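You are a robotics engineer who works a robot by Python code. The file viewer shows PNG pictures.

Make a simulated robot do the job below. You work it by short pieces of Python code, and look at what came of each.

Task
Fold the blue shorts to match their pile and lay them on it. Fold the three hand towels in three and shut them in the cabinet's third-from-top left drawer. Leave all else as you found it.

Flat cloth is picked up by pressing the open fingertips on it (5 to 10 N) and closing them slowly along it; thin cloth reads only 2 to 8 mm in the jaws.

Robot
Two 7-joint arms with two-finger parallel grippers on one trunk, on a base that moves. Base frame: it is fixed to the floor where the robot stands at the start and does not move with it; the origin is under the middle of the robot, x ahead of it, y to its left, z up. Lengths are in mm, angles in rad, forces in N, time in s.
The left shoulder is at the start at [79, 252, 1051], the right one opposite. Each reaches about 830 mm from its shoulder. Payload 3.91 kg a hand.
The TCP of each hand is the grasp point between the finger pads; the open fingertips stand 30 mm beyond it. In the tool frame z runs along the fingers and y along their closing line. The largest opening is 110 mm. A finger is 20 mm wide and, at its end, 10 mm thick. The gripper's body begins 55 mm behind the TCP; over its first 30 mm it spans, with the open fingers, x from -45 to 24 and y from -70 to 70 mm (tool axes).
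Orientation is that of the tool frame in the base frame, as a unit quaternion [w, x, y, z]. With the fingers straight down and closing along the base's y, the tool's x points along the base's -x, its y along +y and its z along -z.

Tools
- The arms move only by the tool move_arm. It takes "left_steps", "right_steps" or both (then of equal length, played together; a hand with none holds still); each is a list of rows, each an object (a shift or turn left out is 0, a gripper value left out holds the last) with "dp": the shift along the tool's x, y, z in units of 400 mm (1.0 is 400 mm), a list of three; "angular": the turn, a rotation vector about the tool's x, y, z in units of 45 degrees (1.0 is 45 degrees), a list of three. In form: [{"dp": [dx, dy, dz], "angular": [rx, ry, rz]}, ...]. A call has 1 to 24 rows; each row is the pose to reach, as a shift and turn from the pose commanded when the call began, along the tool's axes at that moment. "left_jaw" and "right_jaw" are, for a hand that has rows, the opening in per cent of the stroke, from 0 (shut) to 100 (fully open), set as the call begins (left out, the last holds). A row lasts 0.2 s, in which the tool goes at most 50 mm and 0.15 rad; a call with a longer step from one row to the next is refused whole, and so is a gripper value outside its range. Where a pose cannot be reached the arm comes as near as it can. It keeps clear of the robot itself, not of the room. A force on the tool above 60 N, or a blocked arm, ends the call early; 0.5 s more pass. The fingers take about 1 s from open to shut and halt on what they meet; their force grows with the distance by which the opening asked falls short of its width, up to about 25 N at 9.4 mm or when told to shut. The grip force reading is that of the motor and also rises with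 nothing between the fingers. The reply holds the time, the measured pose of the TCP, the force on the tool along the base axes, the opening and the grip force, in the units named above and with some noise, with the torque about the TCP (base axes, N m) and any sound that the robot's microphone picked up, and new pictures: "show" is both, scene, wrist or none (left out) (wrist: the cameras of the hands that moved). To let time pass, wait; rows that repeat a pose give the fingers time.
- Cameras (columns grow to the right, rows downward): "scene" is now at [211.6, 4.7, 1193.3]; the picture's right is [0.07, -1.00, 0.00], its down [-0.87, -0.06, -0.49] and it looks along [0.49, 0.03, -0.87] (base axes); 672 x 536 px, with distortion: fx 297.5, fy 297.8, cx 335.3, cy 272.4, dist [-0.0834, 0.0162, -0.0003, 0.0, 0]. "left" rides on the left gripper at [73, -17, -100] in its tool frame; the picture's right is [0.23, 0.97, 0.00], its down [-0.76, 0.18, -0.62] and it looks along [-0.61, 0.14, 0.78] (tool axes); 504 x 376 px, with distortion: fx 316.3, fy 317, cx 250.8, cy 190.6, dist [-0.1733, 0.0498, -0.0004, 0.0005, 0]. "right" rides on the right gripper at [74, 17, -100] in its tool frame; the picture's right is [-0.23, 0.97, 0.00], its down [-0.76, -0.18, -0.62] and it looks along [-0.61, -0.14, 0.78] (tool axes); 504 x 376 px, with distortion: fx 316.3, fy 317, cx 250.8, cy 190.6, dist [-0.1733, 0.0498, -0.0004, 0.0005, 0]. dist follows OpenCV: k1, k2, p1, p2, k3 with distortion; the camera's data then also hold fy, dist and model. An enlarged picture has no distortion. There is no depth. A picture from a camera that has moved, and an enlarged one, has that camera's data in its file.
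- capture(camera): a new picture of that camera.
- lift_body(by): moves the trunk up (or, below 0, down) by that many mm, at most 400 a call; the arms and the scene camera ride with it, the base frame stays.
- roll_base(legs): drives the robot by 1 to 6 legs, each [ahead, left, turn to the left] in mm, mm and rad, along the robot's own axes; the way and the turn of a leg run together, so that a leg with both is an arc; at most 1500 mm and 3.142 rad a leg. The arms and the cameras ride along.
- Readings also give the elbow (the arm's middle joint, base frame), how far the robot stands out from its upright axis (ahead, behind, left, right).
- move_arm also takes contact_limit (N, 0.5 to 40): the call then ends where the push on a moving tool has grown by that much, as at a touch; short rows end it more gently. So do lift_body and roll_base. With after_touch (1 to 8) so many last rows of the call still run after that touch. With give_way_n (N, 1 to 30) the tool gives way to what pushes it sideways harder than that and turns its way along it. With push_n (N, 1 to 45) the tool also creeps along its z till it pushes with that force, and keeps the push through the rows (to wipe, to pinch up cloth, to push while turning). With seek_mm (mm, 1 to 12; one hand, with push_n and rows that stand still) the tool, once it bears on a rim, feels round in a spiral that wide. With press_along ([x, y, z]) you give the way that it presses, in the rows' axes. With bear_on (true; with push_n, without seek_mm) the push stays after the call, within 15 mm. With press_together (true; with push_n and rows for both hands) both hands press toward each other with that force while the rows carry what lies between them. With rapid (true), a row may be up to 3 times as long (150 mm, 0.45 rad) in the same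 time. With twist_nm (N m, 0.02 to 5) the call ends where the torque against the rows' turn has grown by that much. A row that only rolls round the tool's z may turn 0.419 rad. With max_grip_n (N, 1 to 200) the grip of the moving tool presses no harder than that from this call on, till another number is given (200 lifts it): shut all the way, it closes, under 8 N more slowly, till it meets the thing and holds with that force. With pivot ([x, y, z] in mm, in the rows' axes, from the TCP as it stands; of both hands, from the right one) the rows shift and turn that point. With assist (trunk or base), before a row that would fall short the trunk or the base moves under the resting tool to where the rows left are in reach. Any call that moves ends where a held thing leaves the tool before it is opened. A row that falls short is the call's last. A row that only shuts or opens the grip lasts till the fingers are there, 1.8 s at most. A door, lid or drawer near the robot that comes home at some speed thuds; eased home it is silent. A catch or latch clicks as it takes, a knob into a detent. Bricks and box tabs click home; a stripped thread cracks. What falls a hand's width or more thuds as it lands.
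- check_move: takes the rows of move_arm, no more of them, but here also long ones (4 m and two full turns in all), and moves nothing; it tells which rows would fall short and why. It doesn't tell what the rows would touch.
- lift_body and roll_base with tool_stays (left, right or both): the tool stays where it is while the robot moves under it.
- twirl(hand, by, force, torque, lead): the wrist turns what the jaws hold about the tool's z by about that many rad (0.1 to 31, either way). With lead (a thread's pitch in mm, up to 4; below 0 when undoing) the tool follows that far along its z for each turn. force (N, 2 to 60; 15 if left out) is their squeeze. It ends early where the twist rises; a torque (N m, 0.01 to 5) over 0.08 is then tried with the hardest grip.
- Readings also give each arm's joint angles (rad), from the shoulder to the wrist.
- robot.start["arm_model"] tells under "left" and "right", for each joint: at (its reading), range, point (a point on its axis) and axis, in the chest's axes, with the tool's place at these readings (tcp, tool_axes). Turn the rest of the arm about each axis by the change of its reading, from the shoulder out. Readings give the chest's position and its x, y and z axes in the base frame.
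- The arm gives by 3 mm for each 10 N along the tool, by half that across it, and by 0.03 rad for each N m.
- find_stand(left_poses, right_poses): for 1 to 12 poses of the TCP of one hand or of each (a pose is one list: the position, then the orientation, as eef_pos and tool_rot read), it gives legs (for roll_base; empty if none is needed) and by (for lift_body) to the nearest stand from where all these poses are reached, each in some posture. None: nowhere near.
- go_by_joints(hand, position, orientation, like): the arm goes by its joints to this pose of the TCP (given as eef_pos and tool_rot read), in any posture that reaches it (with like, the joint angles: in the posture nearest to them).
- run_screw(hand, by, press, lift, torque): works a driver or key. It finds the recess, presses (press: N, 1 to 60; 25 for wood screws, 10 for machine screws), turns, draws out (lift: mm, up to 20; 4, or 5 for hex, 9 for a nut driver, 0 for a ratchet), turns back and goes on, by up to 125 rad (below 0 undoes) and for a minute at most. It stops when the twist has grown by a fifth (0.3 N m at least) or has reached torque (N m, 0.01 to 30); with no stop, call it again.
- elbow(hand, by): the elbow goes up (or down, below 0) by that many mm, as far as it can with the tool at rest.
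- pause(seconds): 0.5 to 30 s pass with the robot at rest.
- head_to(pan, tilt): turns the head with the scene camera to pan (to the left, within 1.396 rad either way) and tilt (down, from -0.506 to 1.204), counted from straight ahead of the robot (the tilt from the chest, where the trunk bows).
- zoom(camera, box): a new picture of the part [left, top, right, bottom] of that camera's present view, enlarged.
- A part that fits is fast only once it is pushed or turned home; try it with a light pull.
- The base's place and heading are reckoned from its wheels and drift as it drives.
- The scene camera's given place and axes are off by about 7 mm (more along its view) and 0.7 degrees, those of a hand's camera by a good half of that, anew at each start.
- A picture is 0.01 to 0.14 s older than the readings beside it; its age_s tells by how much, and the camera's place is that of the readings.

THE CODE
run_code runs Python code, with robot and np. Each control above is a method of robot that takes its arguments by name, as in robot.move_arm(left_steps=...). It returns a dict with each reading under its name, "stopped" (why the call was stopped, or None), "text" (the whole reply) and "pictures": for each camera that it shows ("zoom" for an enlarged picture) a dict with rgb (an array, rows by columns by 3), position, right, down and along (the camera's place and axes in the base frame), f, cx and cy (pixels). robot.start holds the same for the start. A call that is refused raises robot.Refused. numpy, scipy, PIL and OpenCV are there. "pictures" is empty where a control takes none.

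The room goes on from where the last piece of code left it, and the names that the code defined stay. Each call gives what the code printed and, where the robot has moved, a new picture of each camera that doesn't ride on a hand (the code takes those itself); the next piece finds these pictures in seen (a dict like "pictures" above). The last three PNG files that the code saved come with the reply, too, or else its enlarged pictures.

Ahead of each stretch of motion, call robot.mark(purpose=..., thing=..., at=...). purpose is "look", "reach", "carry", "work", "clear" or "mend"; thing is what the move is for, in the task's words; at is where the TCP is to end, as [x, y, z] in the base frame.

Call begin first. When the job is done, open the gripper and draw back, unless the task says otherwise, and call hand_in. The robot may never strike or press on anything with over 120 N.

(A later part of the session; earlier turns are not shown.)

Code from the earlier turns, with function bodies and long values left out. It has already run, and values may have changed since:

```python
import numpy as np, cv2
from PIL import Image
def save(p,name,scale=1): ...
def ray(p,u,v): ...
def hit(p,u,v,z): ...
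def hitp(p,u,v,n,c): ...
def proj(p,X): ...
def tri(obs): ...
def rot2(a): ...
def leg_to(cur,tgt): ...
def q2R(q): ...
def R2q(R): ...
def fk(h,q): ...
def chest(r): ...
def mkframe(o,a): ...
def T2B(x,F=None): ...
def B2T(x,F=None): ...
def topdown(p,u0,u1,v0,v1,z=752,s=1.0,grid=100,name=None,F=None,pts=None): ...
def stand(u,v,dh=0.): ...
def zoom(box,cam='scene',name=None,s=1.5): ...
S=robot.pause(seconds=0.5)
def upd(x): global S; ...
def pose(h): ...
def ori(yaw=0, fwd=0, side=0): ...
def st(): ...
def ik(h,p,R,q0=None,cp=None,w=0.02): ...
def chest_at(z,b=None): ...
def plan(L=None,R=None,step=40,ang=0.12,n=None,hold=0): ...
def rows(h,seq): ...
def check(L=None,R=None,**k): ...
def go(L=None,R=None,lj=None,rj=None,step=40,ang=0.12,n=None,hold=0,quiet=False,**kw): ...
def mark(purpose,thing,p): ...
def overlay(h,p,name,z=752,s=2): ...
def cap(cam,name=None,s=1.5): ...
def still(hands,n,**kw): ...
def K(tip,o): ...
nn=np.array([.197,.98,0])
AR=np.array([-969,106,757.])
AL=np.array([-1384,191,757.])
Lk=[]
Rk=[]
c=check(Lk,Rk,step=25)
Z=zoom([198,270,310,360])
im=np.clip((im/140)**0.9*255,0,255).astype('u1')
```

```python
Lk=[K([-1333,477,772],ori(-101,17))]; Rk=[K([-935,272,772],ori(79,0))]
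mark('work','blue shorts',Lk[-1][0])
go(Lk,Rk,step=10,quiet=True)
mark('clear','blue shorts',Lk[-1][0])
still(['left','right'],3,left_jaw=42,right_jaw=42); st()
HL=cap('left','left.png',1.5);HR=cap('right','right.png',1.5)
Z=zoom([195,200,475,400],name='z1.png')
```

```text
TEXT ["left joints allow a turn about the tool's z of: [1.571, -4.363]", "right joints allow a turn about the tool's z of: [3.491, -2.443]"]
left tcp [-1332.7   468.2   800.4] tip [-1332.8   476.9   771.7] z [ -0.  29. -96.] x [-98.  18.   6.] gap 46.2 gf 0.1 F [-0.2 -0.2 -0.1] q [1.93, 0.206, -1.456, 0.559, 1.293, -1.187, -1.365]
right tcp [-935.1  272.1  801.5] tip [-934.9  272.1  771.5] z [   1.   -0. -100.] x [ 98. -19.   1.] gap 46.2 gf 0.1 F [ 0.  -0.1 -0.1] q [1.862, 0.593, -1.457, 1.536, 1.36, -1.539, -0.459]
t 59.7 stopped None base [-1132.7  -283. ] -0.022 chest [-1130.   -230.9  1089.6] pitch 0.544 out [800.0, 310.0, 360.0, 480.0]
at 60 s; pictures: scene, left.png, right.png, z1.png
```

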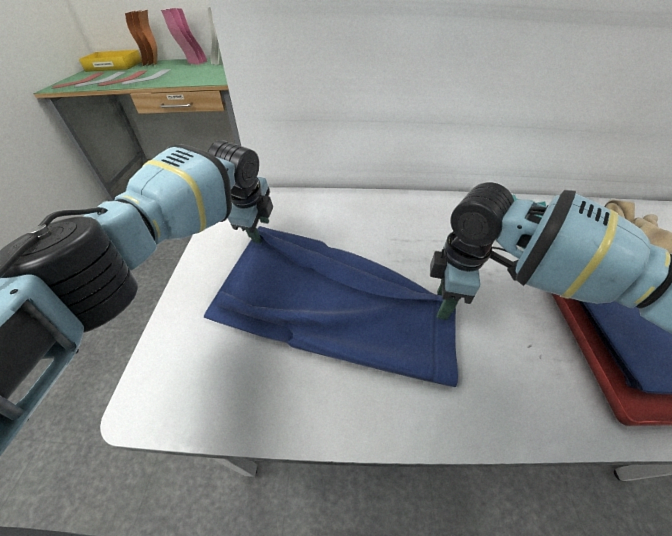

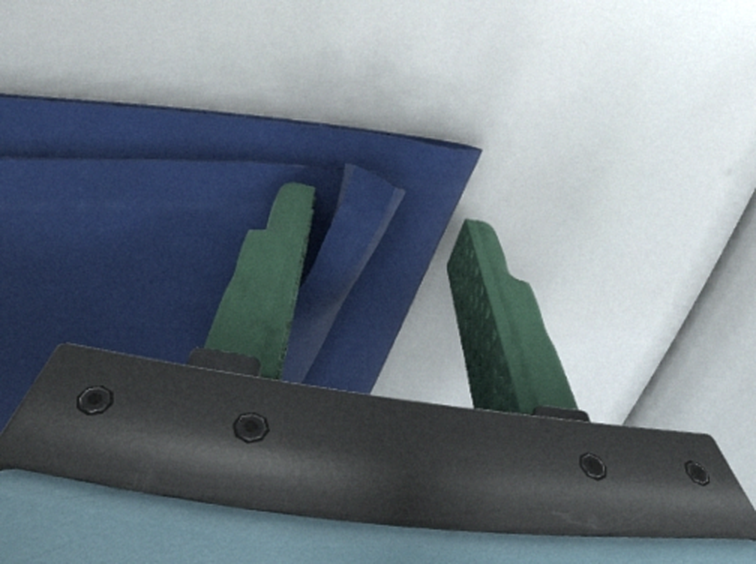

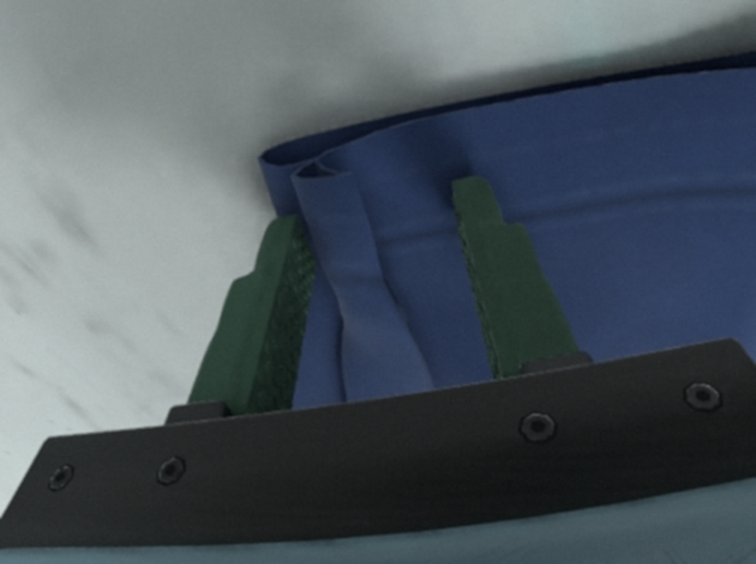

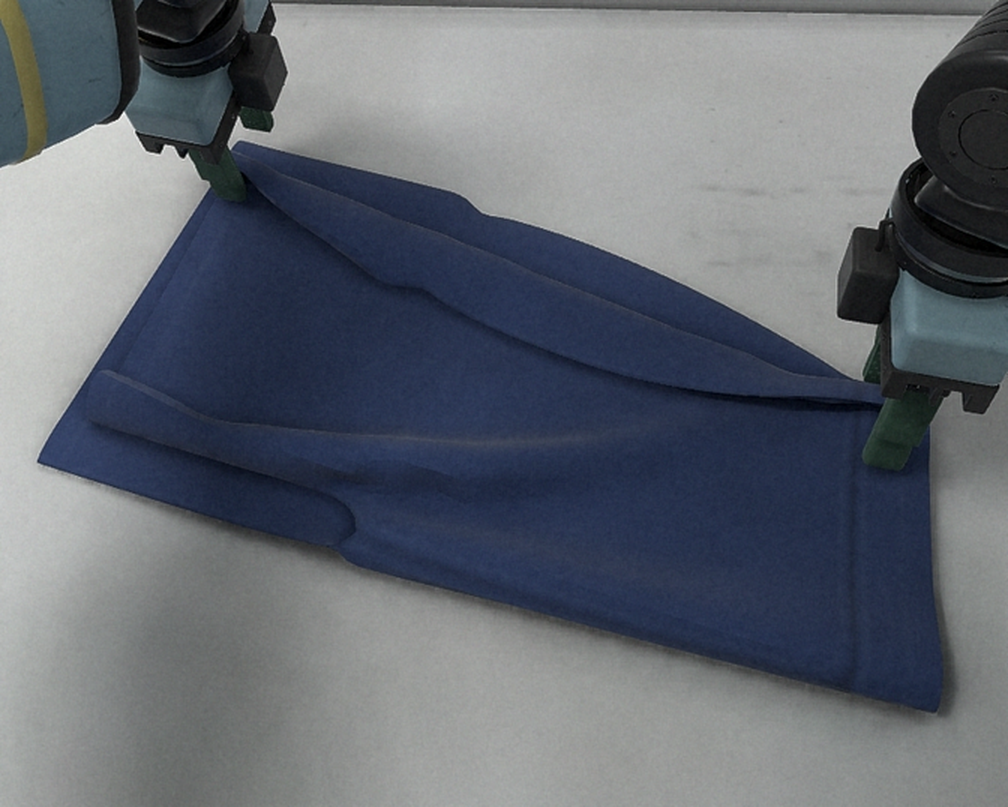

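```python
ax=np.array([.98,-.197,0])
l0=np.array([-1333,477,772.]); r0=np.array([-935,272,771.5])
Lk=[K(l0+22*nn+8*ax+[0,0,4],ori(-101,22)),K(l0+50*nn+55*ax+[0,0,9],ori(-101,28))]
Rk=[K(r0+25*nn-8*ax,ori(79,0)),K(r0+85*nn-70*ax,ori(79,0))]
c=check(Lk,Rk,step=15)
if 'every row is in reach' in c['text']:
    mark('work','blue shorts',Lk[-1][0])
    go(Lk,Rk,step=15)
    HL=cap('left','left.png',1.5);HR=cap('right','right.png',1.5)
    Z=zoom([195,200,475,400],name='z1.png')
```

```text
rows 8 every row is in reach
TEXT ["left joints allow a turn about the tool's z of: [1.745, -4.363]", "right joints allow a turn about the tool's z of: [3.84, -2.269]"]
left tcp [-1269.3   502.    808.8] tip [-1269.    516.1   782.3] z [  1.  47. -88.] x [-98.  17.   8.] gap 46.2 gf 0.1 F [-0.5  0.   0.2] q [1.93, 0.03, -1.456, 0.387, 1.197, -0.984, -1.309]
right tcp [-987.   368.9  801.2] tip [-987.1  368.9  771.2] z [  -0.   -0. -100.] x [ 98. -19.  -0.] gap 46.2 gf 0.0 F [ 0.1 -0.1  0.2] q [1.915, 0.222, -1.449, 0.883, 1.377, -1.506, -0.747]
t 61.8 stopped None base [-1132.7  -282.9] -0.022 chest [-1130.2  -230.9  1089.7] pitch 0.544 out [830.0, 310.0, 310.0, 370.0]
at 62 s; pictures: scene, left.png, right.png, z1.png
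```

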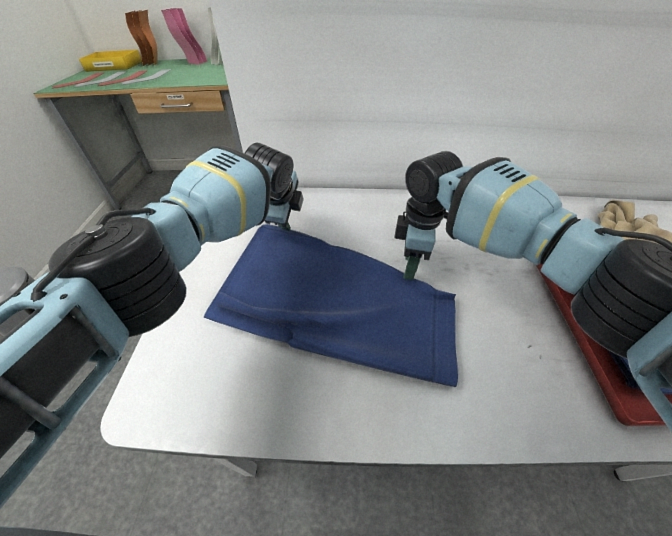

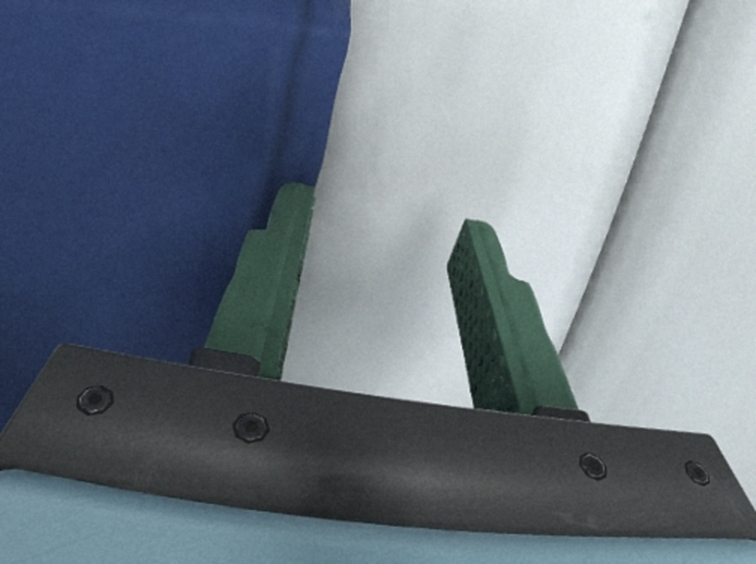

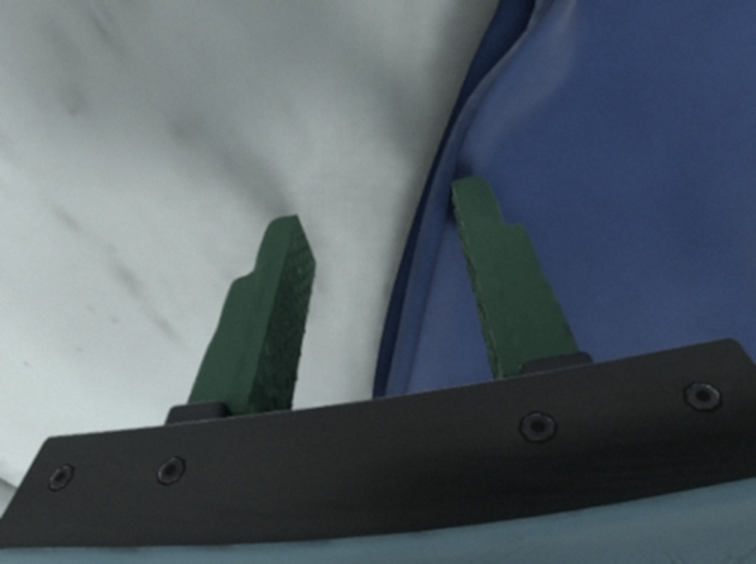

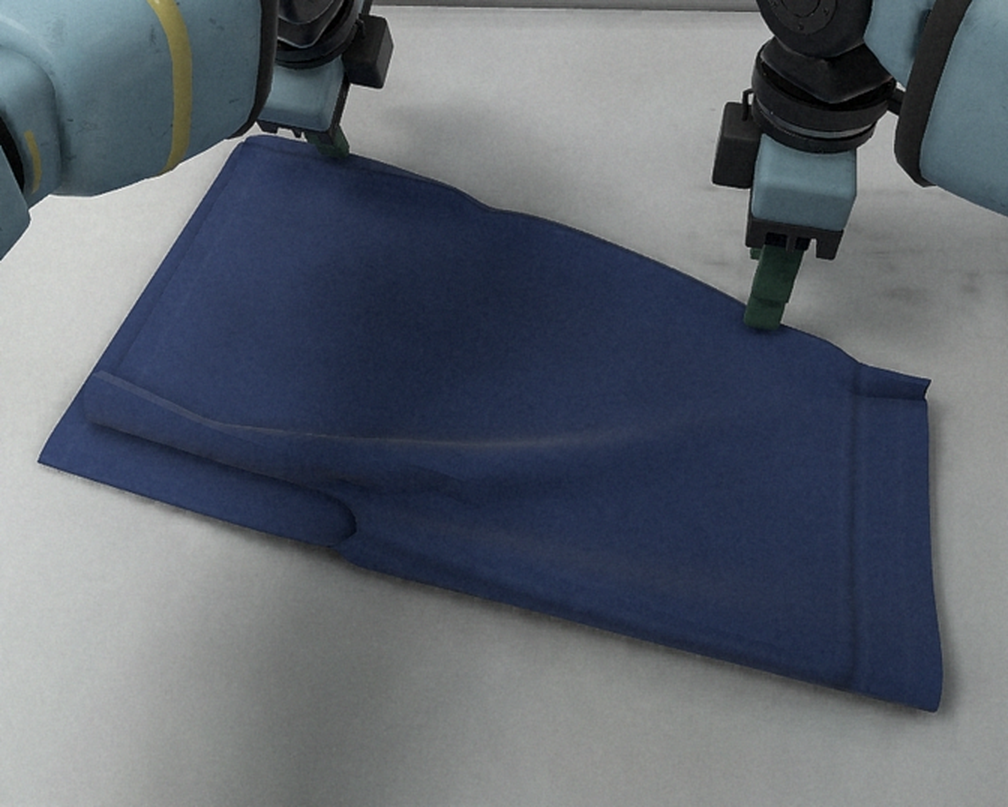

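```python
s0=np.array([-1317,318,763.]); s1=s0-108*nn
Lk=[K([-1275,490,815],ori(-90,22)),K([-1305,370,805],ori(-25,3)),K(s0,ori(-11,0)),K(s1,ori(-11,0))]
Rk=[K([-975,365,810],ori(75,0)),K([-860,270,860],ori(35,0)),K([-800,220,880],ori(15,0)),K([-760,180,890],ori(0,0))]
c=check(Lk,Rk,step=28)
if 'every row is in reach' in c['text']:
    mark('work','blue shorts',Lk[-1][0])
    go(Lk,Rk,step=28,lj=62)
    HL=cap('left','left.png',1.5)
    Z=zoom([195,200,475,400],name='z1.png')
```

```text
rows 19 every row is in reach
TEXT ["left joints allow a turn about the tool's z of: [3.84, -2.094]", "right joints allow a turn about the tool's z of: [2.269, -3.665]"]
left tcp [-1337.5   211.6   792.7] tip [-1337.5   211.6   762.7] z [  -0.    0. -100.] x [-19. -98.   0.] gap 68.3 gf 0.0 F [ 0.1 -0.3  0. ] q [1.785, 0.789, -1.435, 1.85, 1.319, -1.539, 0.88]
right tcp [-760.4  178.8  919.1] tip [-760.4  178.9  889.1] z [  -0.    0. -100.] x [  -1. -100.   -0.] gap 46.2 gf 0.2 F [0.1 0.1 0. ] q [1.95, 1.169, -1.276, 1.929, 1.559, -1.723, 0.735]
t 66.2 stopped None base [-1132.7  -282.9] -0.022 chest [-1129.9  -230.7  1089.6] pitch 0.545 out [540.0, 310.0, 530.0, 620.0]
at 66 s; pictures: scene, left.png, z1.png
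```

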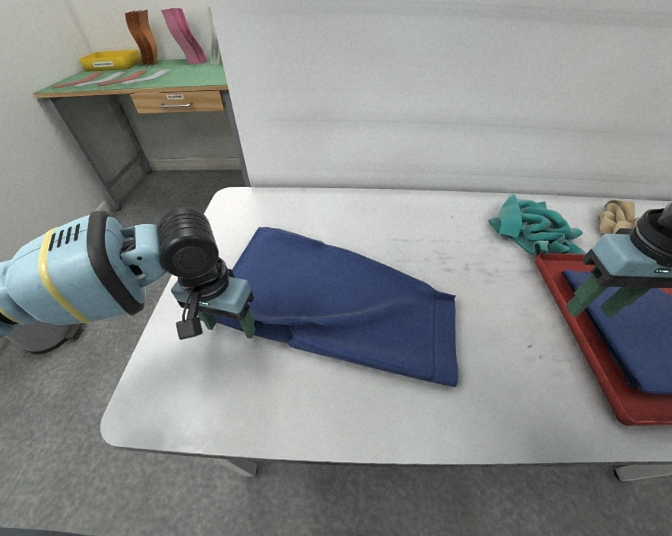

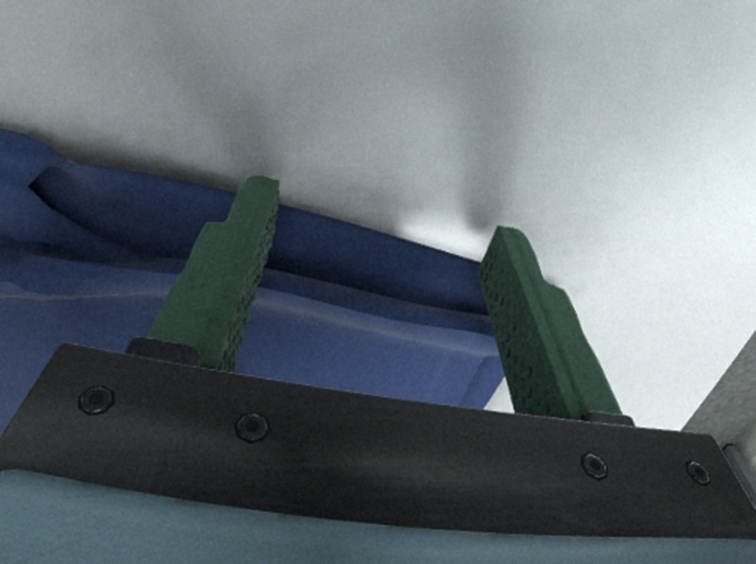

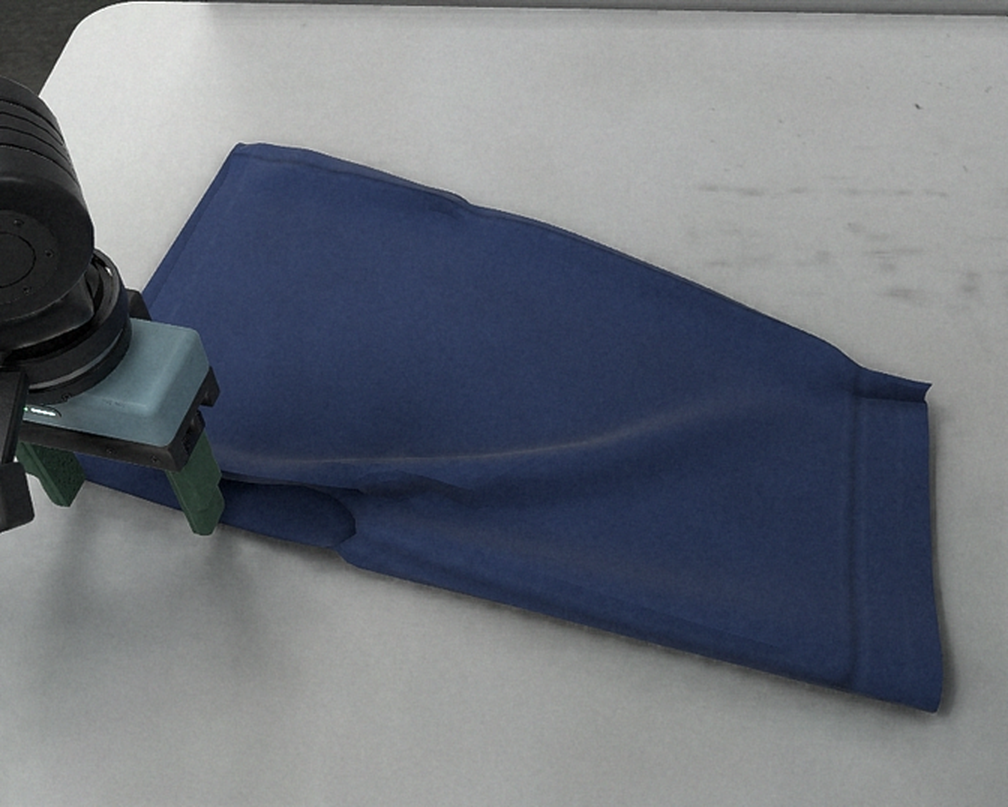

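```python
def bright(p,name,g=140,s=1.5):
    im=np.clip((p['rgb'].astype(float)/g)**0.9*255,0,255).astype('u1'); Image.fromarray(im).resize((int(im.shape[1]*s),int(im.shape[0]*s)),Image.LANCZOS).save(name)
Z=zoom([0,60,380,290],cam='left'); bright(Z,'z1.png',170,2)
Z=zoom([230,280,380,380]); bright(Z,'z2.png',140,1.7)
```

```text
at 66 s; pictures: z1.png, z2.png
```

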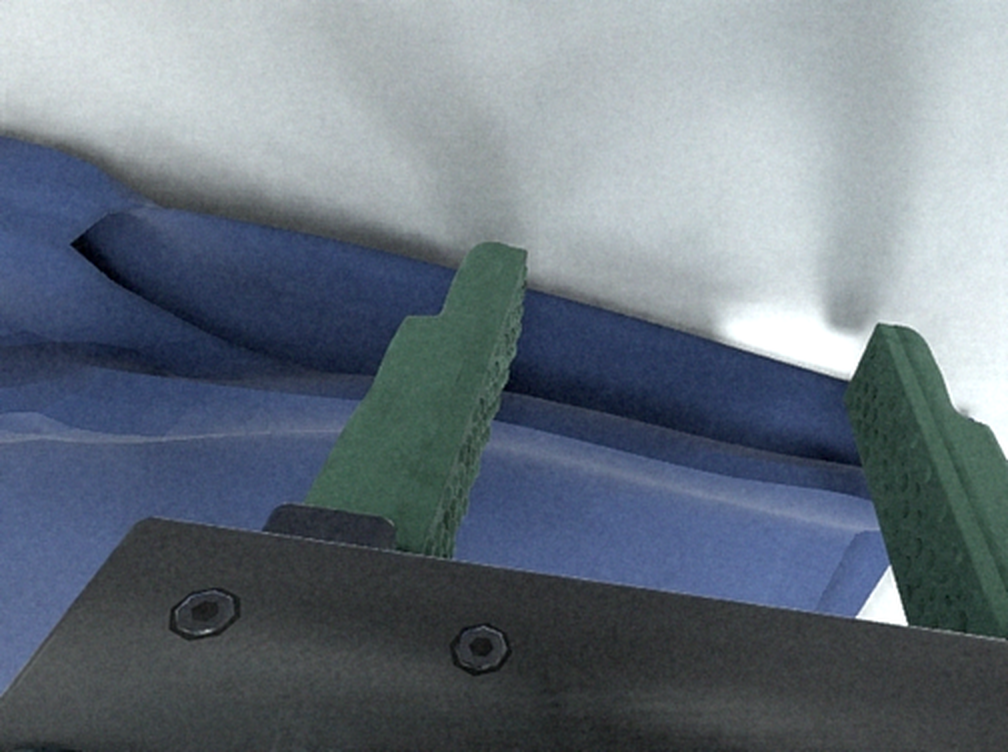

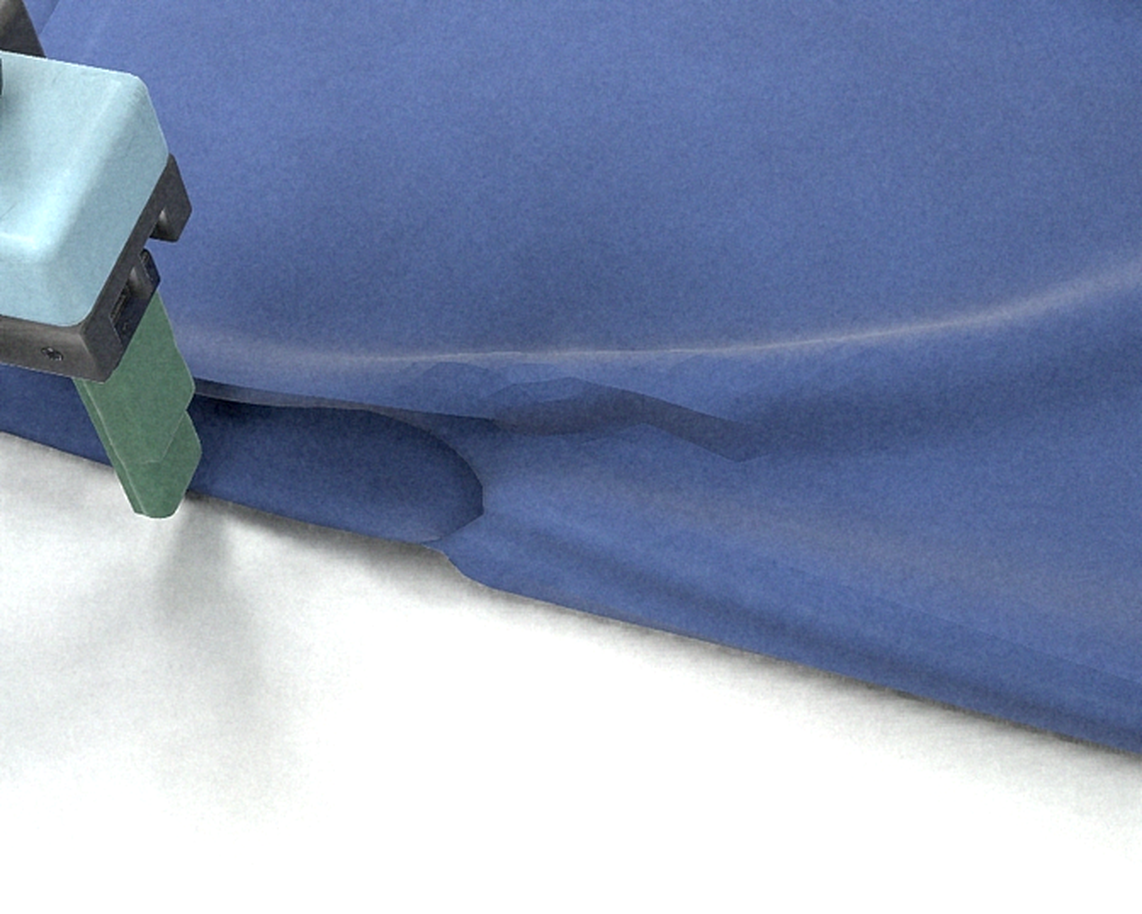

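```python
Z=zoom([180,190,500,420])
topdown(Z,-1480,-860,50,560,z=760,s=1.8,grid=50,name='a.png')
for p,o in (([-950,200,760],ori(-11)),([-1190,250,1010],ori(-11,10,0)),([-1430,297,775],ori(-11,0,40)),([-1430,297,775],ori(-11,0,60))):
    print(ik('left',*K(p,o)))
```

```text
(array([ 1.8, -0.4, -1.5,  0.9,  1.3, -1.5,  1.1]), np.float64(0.05084390297062628), np.float64(0.00023855533000614654))
(array([ 2.2,  0.4, -1.3,  1.6,  1.5, -1.8,  1.1]), np.float64(0.010693498489348141), np.float64(7.487075414285214e-05))
(array([ 1.5,  0.9, -1. ,  1.2,  1.9, -1.4, -0. ]), np.float64(0.02346640784638599), np.float64(0.00020110917929578068))
(array([ 1.4,  0.8, -0.8,  1. ,  2.1, -1.5, -0.3]), np.float64(0.03356723662045314), np.float64(0.00025335871311065714))
at 66 s; pictures: a.png
```

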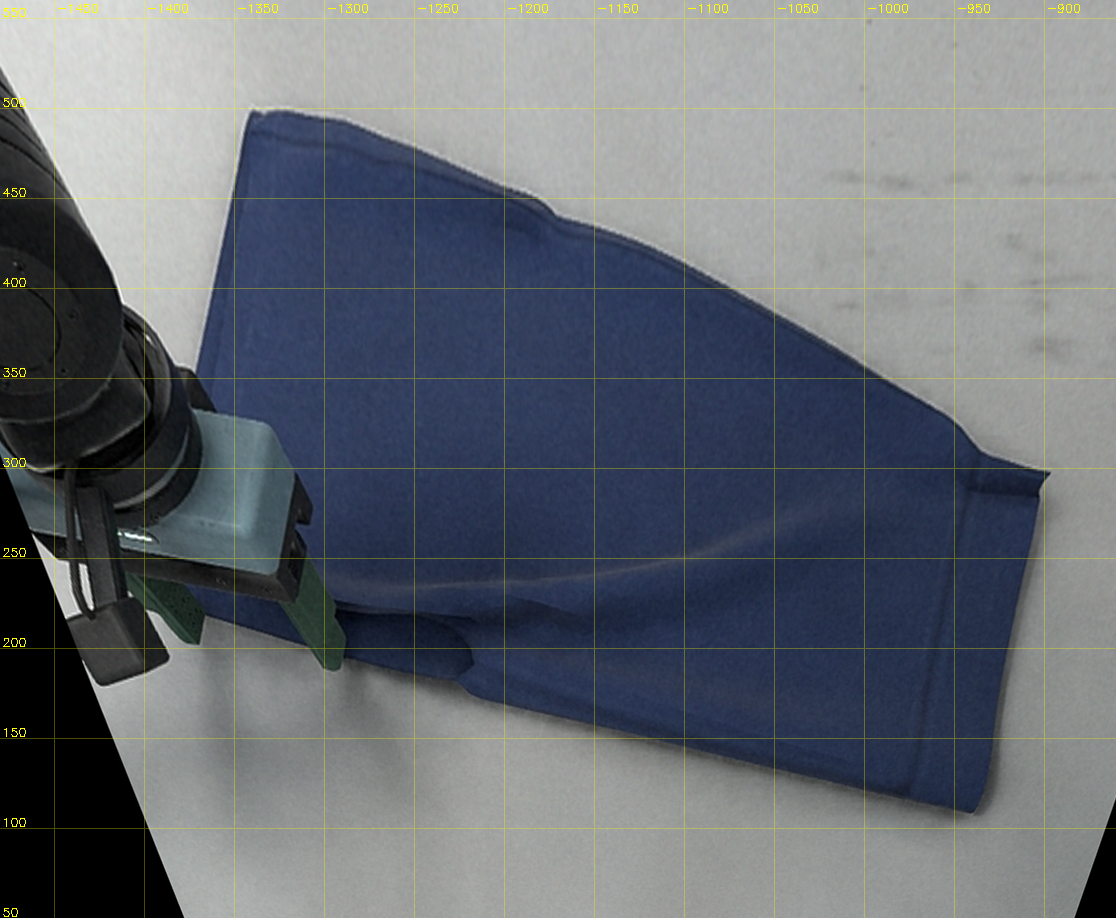

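```python
ax=np.array([.976,-.216,0]); nn=np.array([.216,.976,0])
g=np.array([-933,219,0.])
Lk=[K([-1320,205,800],ori(-12)),K([-1130,205,830],ori(-12)),K(g+[0,0,790],ori(-12))]
c=check(Lk+[K(g+[0,0,755],ori(-12))])
if 'every row is in reach' in c['text']:
    mark('reach','blue shorts',Lk[-1][0])
    go(Lk,lj=47)
    HL=cap('left'); overlay('left',HL,'left.png',z=755)
```

```text
rows 13 left hand would fall short: row 11, 12, 13 (row 11: the arm would meet the robot's body; short by 26.0 mm and 0.0 rad; no clear posture reaches the last pose from here; it does with the base 0.0 mm ahead and -100.0 to the left; it does with the tool turned by [0.105, -0.244, 0.0] rad about the base axes; with assist the robot looks for a place from which the rows are in reach)
at 66 s; pictures: scene
```

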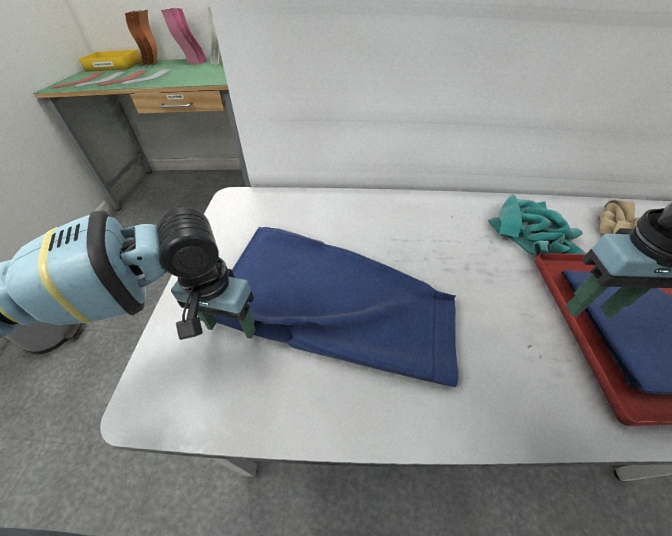

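```python
def roll(u,v,dh=0.,**kw):
    L=leg_to(S['robot x, y, heading'],stand(u,v,dh)); x=upd(robot.roll_base(legs=[L],**kw))
    ex=[l for l in x['text'].split('\n') if not l.startswith(('t:','left','right','trunk travel','robot x','stands out','chest ','head pan'))]
    if ex: print('TEXT',ex)
    return x
Lk=[K([-1320,205,800],ori(-12)),K([-1190,205,815],ori(-12)),K(g+[-115,0,800],ori(-12))]
c=check(Lk)
if 'every row is in reach' in c['text']:
    mark('reach','blue shorts',g+[0,0,830])
    go(Lk,lj=47,quiet=True)
    roll(-1018,-283,-0.022); st()
    HL=cap('left'); overlay('left',HL,'left.png',z=755)
    P=cap('scene'); topdown(P,-1560,-760,-50,720,s=1.2,grid=50,name='a.png')
```

```text
rows 8 every row is in reach
TEXT ["left joints allow a turn about the tool's z of: [4.014, -1.92]"]
left tcp [-926.3  217.4  829.5] tip [-926.3  217.4  799.5] z [  -0.    0. -100.] x [-21. -98.  -0.] gap 51.3 gf 0.1 F [ 0.3 -0.6 -0.2] q [1.897, -0.021, -1.463, 1.304, 1.33, -1.62, 1.114]
right tcp [-638.9  177.7  919.5] tip [-639.   177.9  889.5] z [  -0.    1. -100.] x [  -1. -100.   -1.] gap 46.2 gf 0.0 F [ 0.4 -0.   0.1] q [1.95, 1.168, -1.276, 1.927, 1.559, -1.723, 0.735]
t 69.8 stopped None base [-1013.   -283.9] -0.017 chest [-1008.4  -232.   1089.8] pitch 0.543 out [550.0, 310.0, 310.0, 620.0]
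at 70 s; pictures: scene, left.png, a.png
```

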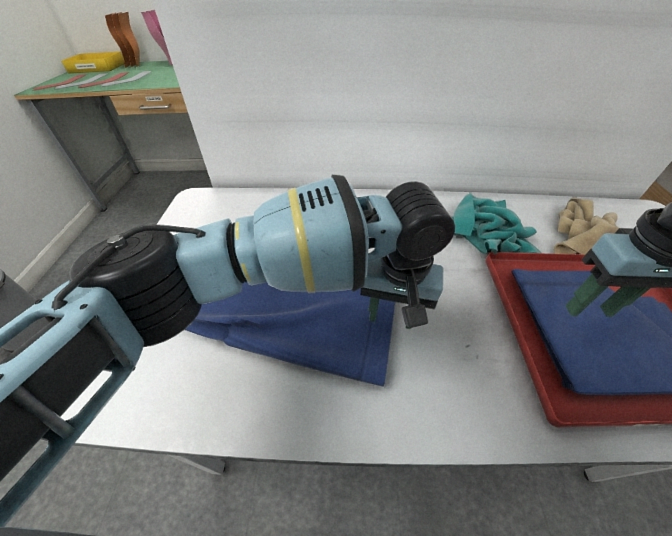

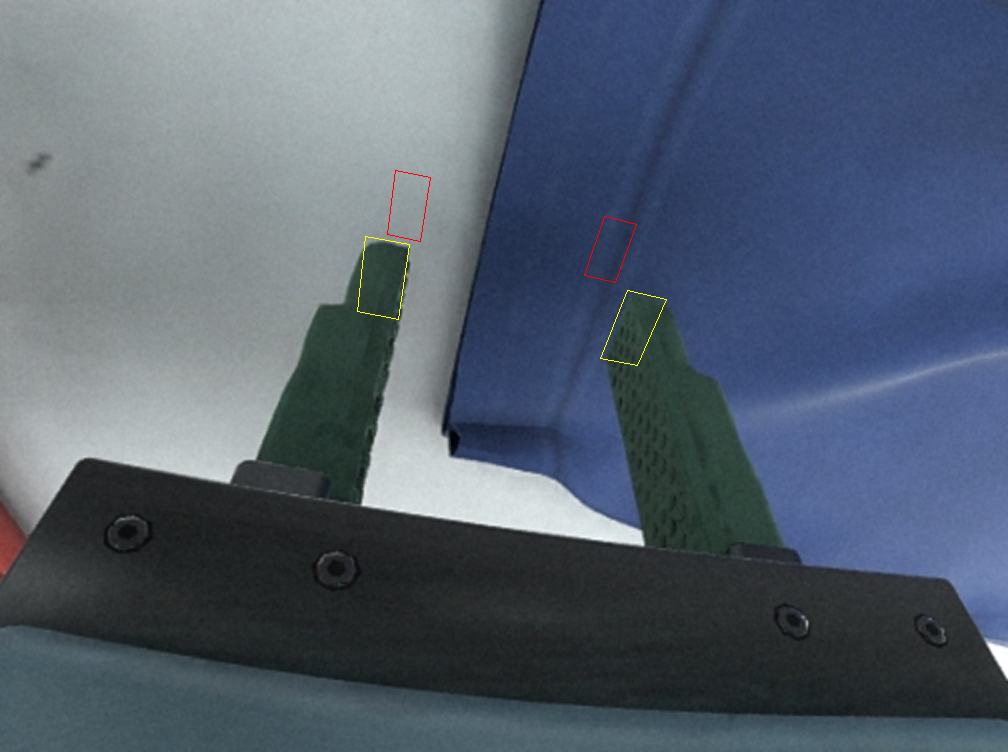

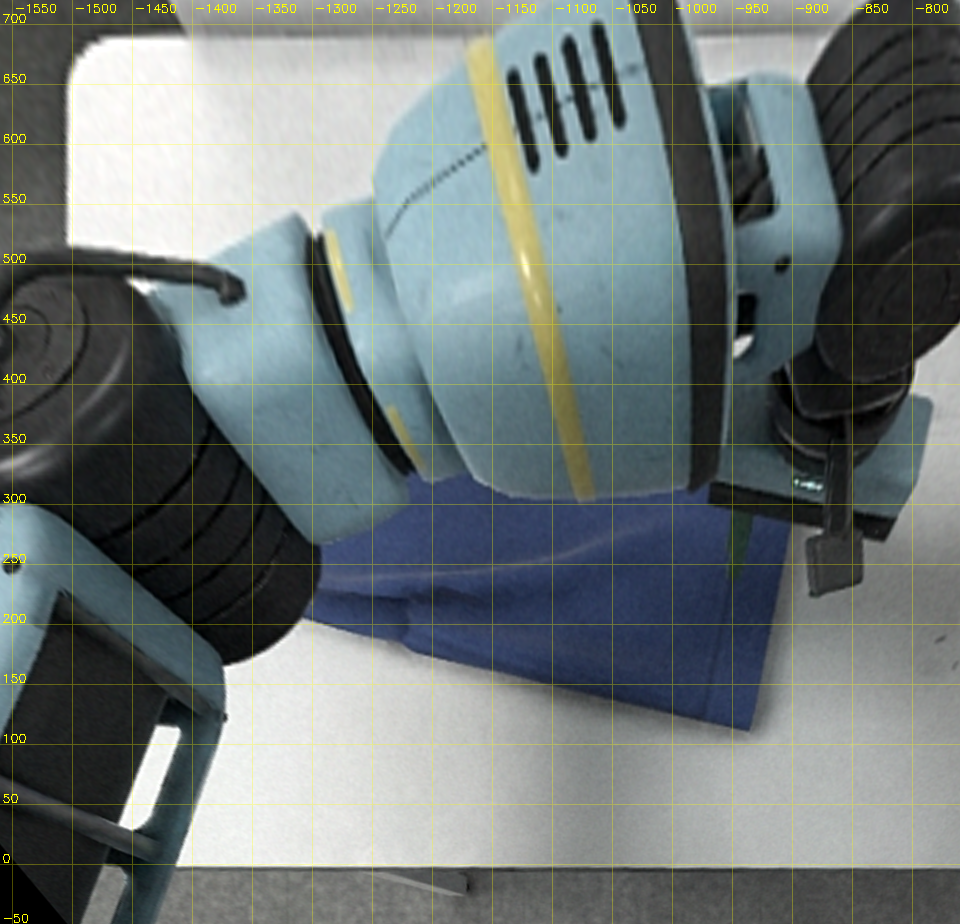

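```python
g=np.array([-938,220,0.])
Lk=[K(g+[0,0,764],ori(-12,0,-5))]
c=check(Lk+[K(g+[0,0,750],ori(-12,0,-5))])
if 'every row is in reach' in c['text']:
    mark('reach','blue shorts',Lk[-1][0])
    go(Lk,step=20,quiet=True)
    still(['left'],5,push_n=7); st()
    HL=cap('left','left.png',2)
```

```text
rows 2 every row is in reach
TEXT ["left joints allow a turn about the tool's z of: [4.014, -1.92]"]
left tcp [-937.3  220.1  782.1] tip [-939.9  220.   752.2] z [  -9.   -0. -100.] x [-21. -98.   2.] gap 51.3 gf 0.0 F [0.  0.  5.6] q [1.843, -0.054, -1.529, 1.218, 1.274, -1.614, 1.079]
right tcp [-640.2  177.8  919.9] tip [-640.3  177.9  889.9] z [  -0.    0. -100.] x [  -1. -100.   -0.] gap 46.2 gf 0.1 F [ 0.4 -0.  -0.2] q [1.95, 1.168, -1.276, 1.929, 1.559, -1.723, 0.735]
t 71.9 stopped None base [-1013.   -283.9] -0.017 chest [-1009.9  -231.8  1089.9] pitch 0.544 out [560.0, 310.0, 310.0, 620.0]
at 72 s; pictures: scene, left.png
```

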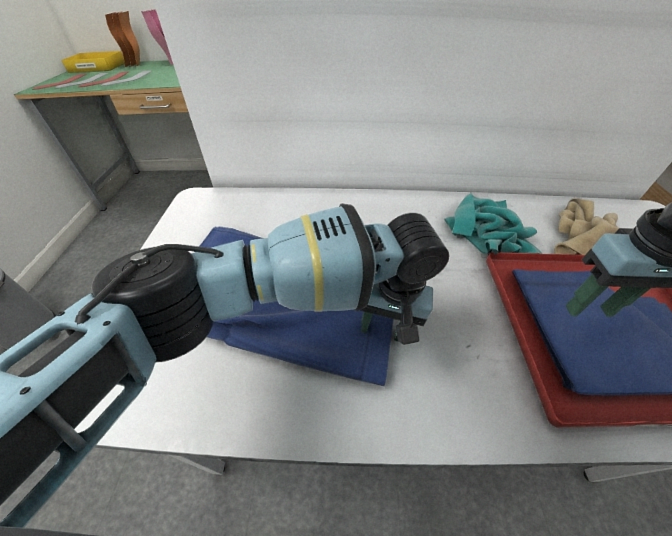

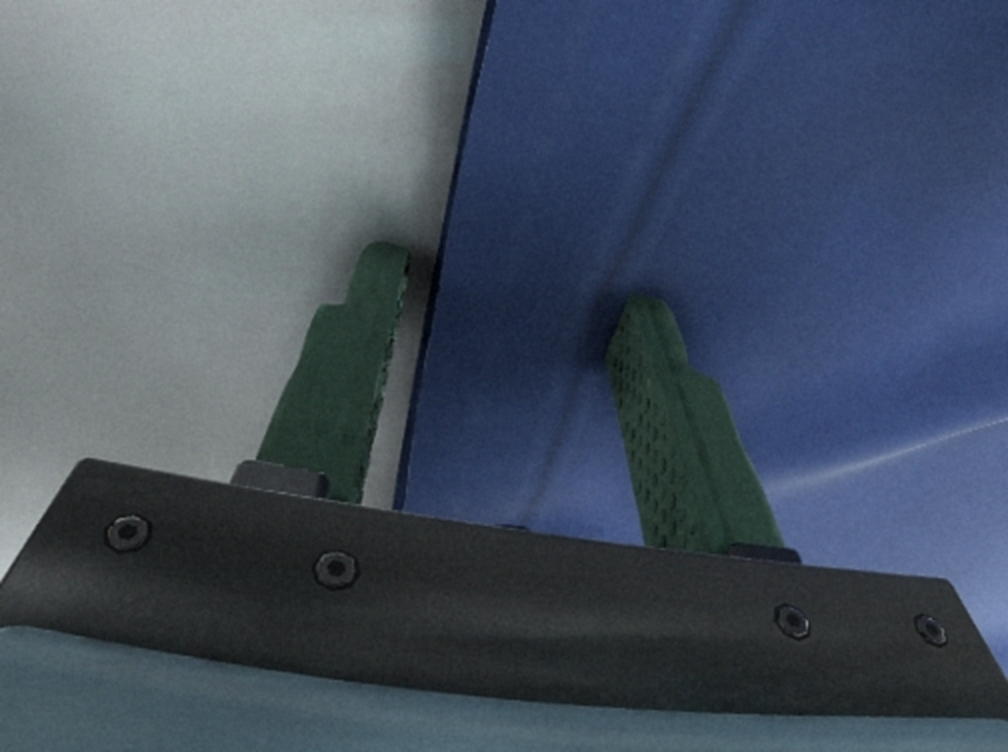

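```python
def pinch(hands,n=7,push=7,to=9):
    still(hands,n,push_n=push,max_grip_n=7,**{h+'_jaw':to for h in hands}); print('slow',[(S[h+'_finger_gap'],S[h+'_finger_force']) for h in hands],S['t'])
    still(hands,2,max_grip_n=200,**{h+'_jaw':0 for h in hands}); print('full',[(S[h+'_finger_gap'],S[h+'_finger_force']) for h in hands],S['t'])
mark('work','blue shorts',g+[0,0,782])
pinch(['left'],n=3); st()
HL=cap('left','left.png',2)
Z=zoom([300,270,450,390],name='z1.png')
```

```text
slow [(24.8, 4.1)] 74.6
full [(12.6, 23.8)] 75.8
left tcp [-937.2  220.5  783.6] tip [-940.   220.7  753.7] z [  -9.    1. -100.] x [-21. -98.   1.] gap 12.6 gf 23.8 F [-0.7 -0.8  8.9] q [1.843, -0.056, -1.525, 1.22, 1.265, -1.62, 1.079]
right tcp [-640.4  177.6  920. ] tip [-640.4  177.8  890. ] z [  -0.    0. -100.] x [  -1. -100.   -0.] gap 46.2 gf 0.1 F [ 0.4 -0.   0. ] q [1.95, 1.168, -1.276, 1.929, 1.559, -1.723, 0.735]
t 75.8 stopped None base [-1013.   -283.9] -0.017 chest [-1009.7  -232.2  1090. ] pitch 0.543 out [560.0, 310.0, 310.0, 620.0]
at 76 s; pictures: scene, left.png, z1.png
```

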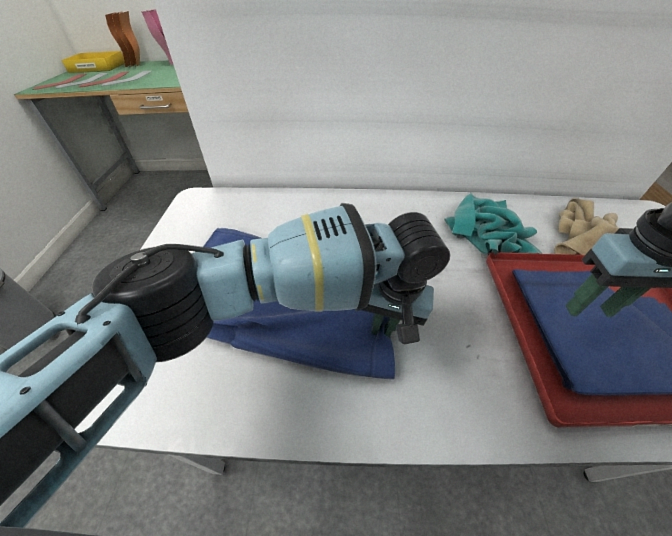

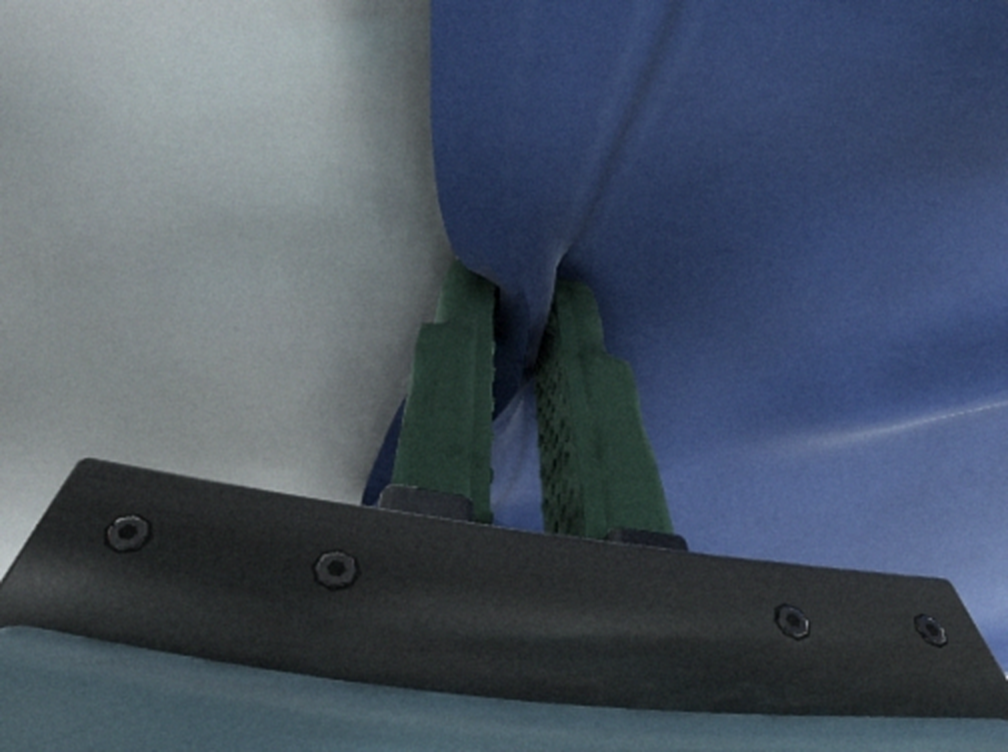

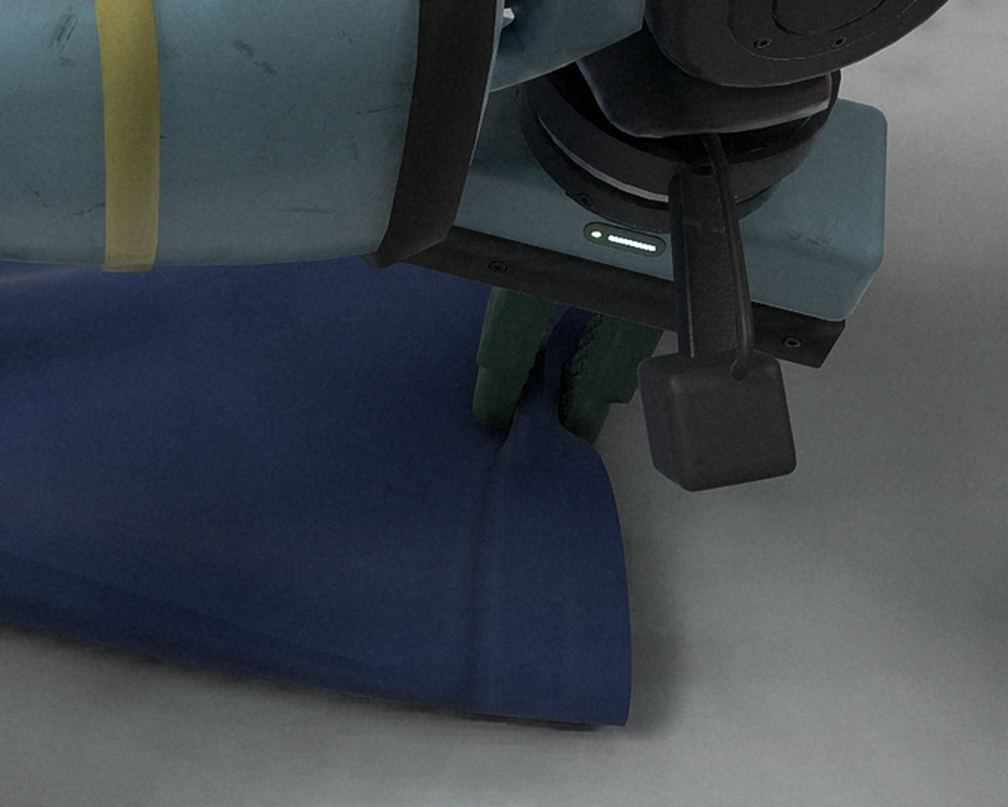

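```python
g=np.array([-940,220,756.]); Rr=234; A=g-Rr*ax
def arc(th,k=1): 
    t=np.radians(th); return A+Rr*k*(np.cos(t)*ax+np.sin(t)*np.array([0,0,1.]))
Lk=[K(arc(12,.99),ori(-12,0,-5)),K(arc(45,.95),ori(-12,3,-5))]
c=check(Lk,step=25)
if 'every row is in reach' in c['text']:
    mark('work','blue shorts',Lk[-1][0])
    go(Lk,step=25)
    HL=cap('left','left.png',1.5)
    Z=zoom([180,200,480,420],name='z1.png')
```

```text
rows 8 every row is in reach
TEXT ["left joints allow a turn about the tool's z of: [4.014, -1.92]"]
off target left [-1.7  0.3 -4.3] 0.009
left tcp [-1014.    235.3   938.7] tip [-1016.5   236.7   908.8] z [  -8.    5. -100.] x [-20. -98.  -3.] gap 12.1 gf 22.6 F [-0.3 -0.3 -1.2] q [2.128, 0.185, -1.442, 1.492, 1.504, -1.77, 1.114]
right tcp [-640.2  178.1  919.9] tip [-640.2  178.2  889.9] z [  -0.    0. -100.] x [  -1. -100.   -0.] gap 46.2 gf 0.1 F [0.4 0.1 0.3] q [1.95, 1.168, -1.276, 1.929, 1.559, -1.724, 0.735]
t 77.9 stopped None base [-1013.   -283.9] -0.017 chest [-1009.7  -231.4  1089.6] pitch 0.544 out [570.0, 310.0, 340.0, 620.0]
at 78 s; pictures: scene, left.png, z1.png
```

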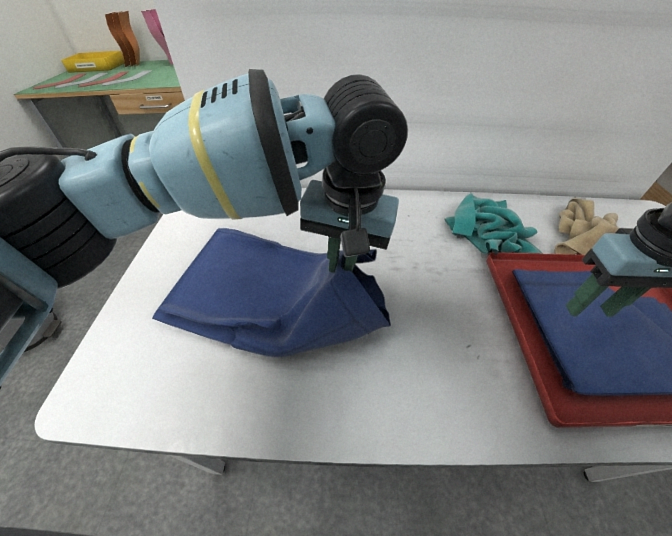

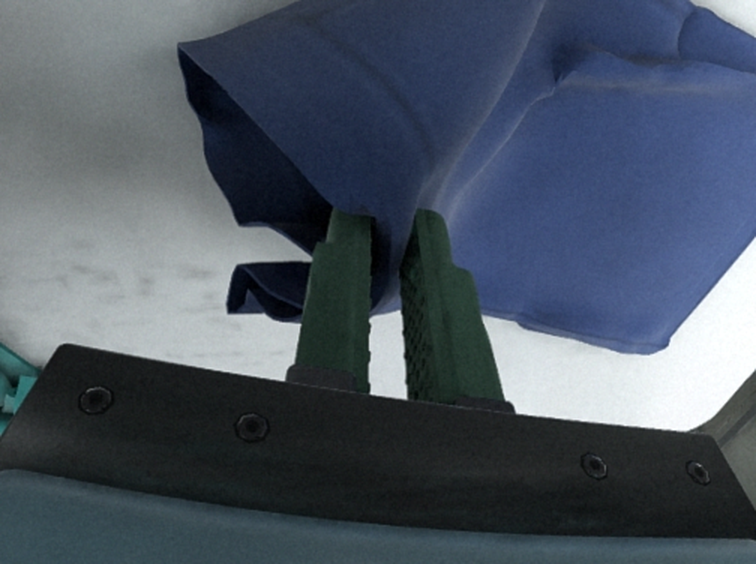

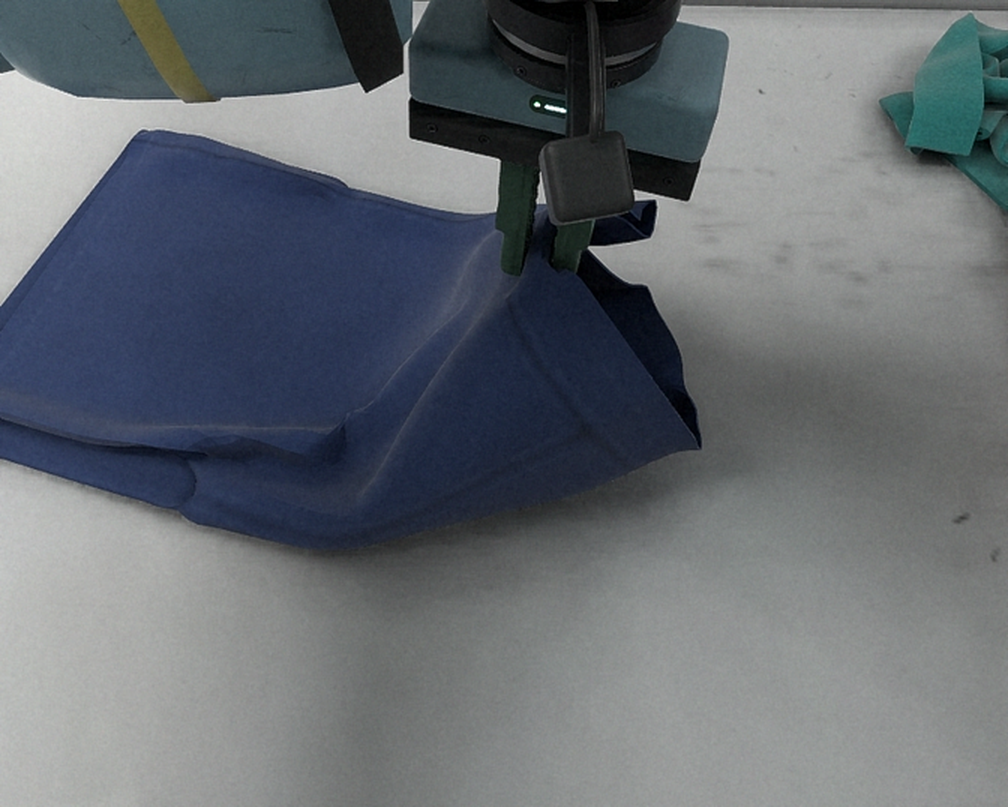

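```python
Z=zoom([90,10,300,240],cam='left'); bright(Z,'z1.png',110,2)
Z=zoom([310,235,420,340]); bright(Z,'z2.png',90,1.7)
```

```text
at 78 s; pictures: z1.png, z2.png
```

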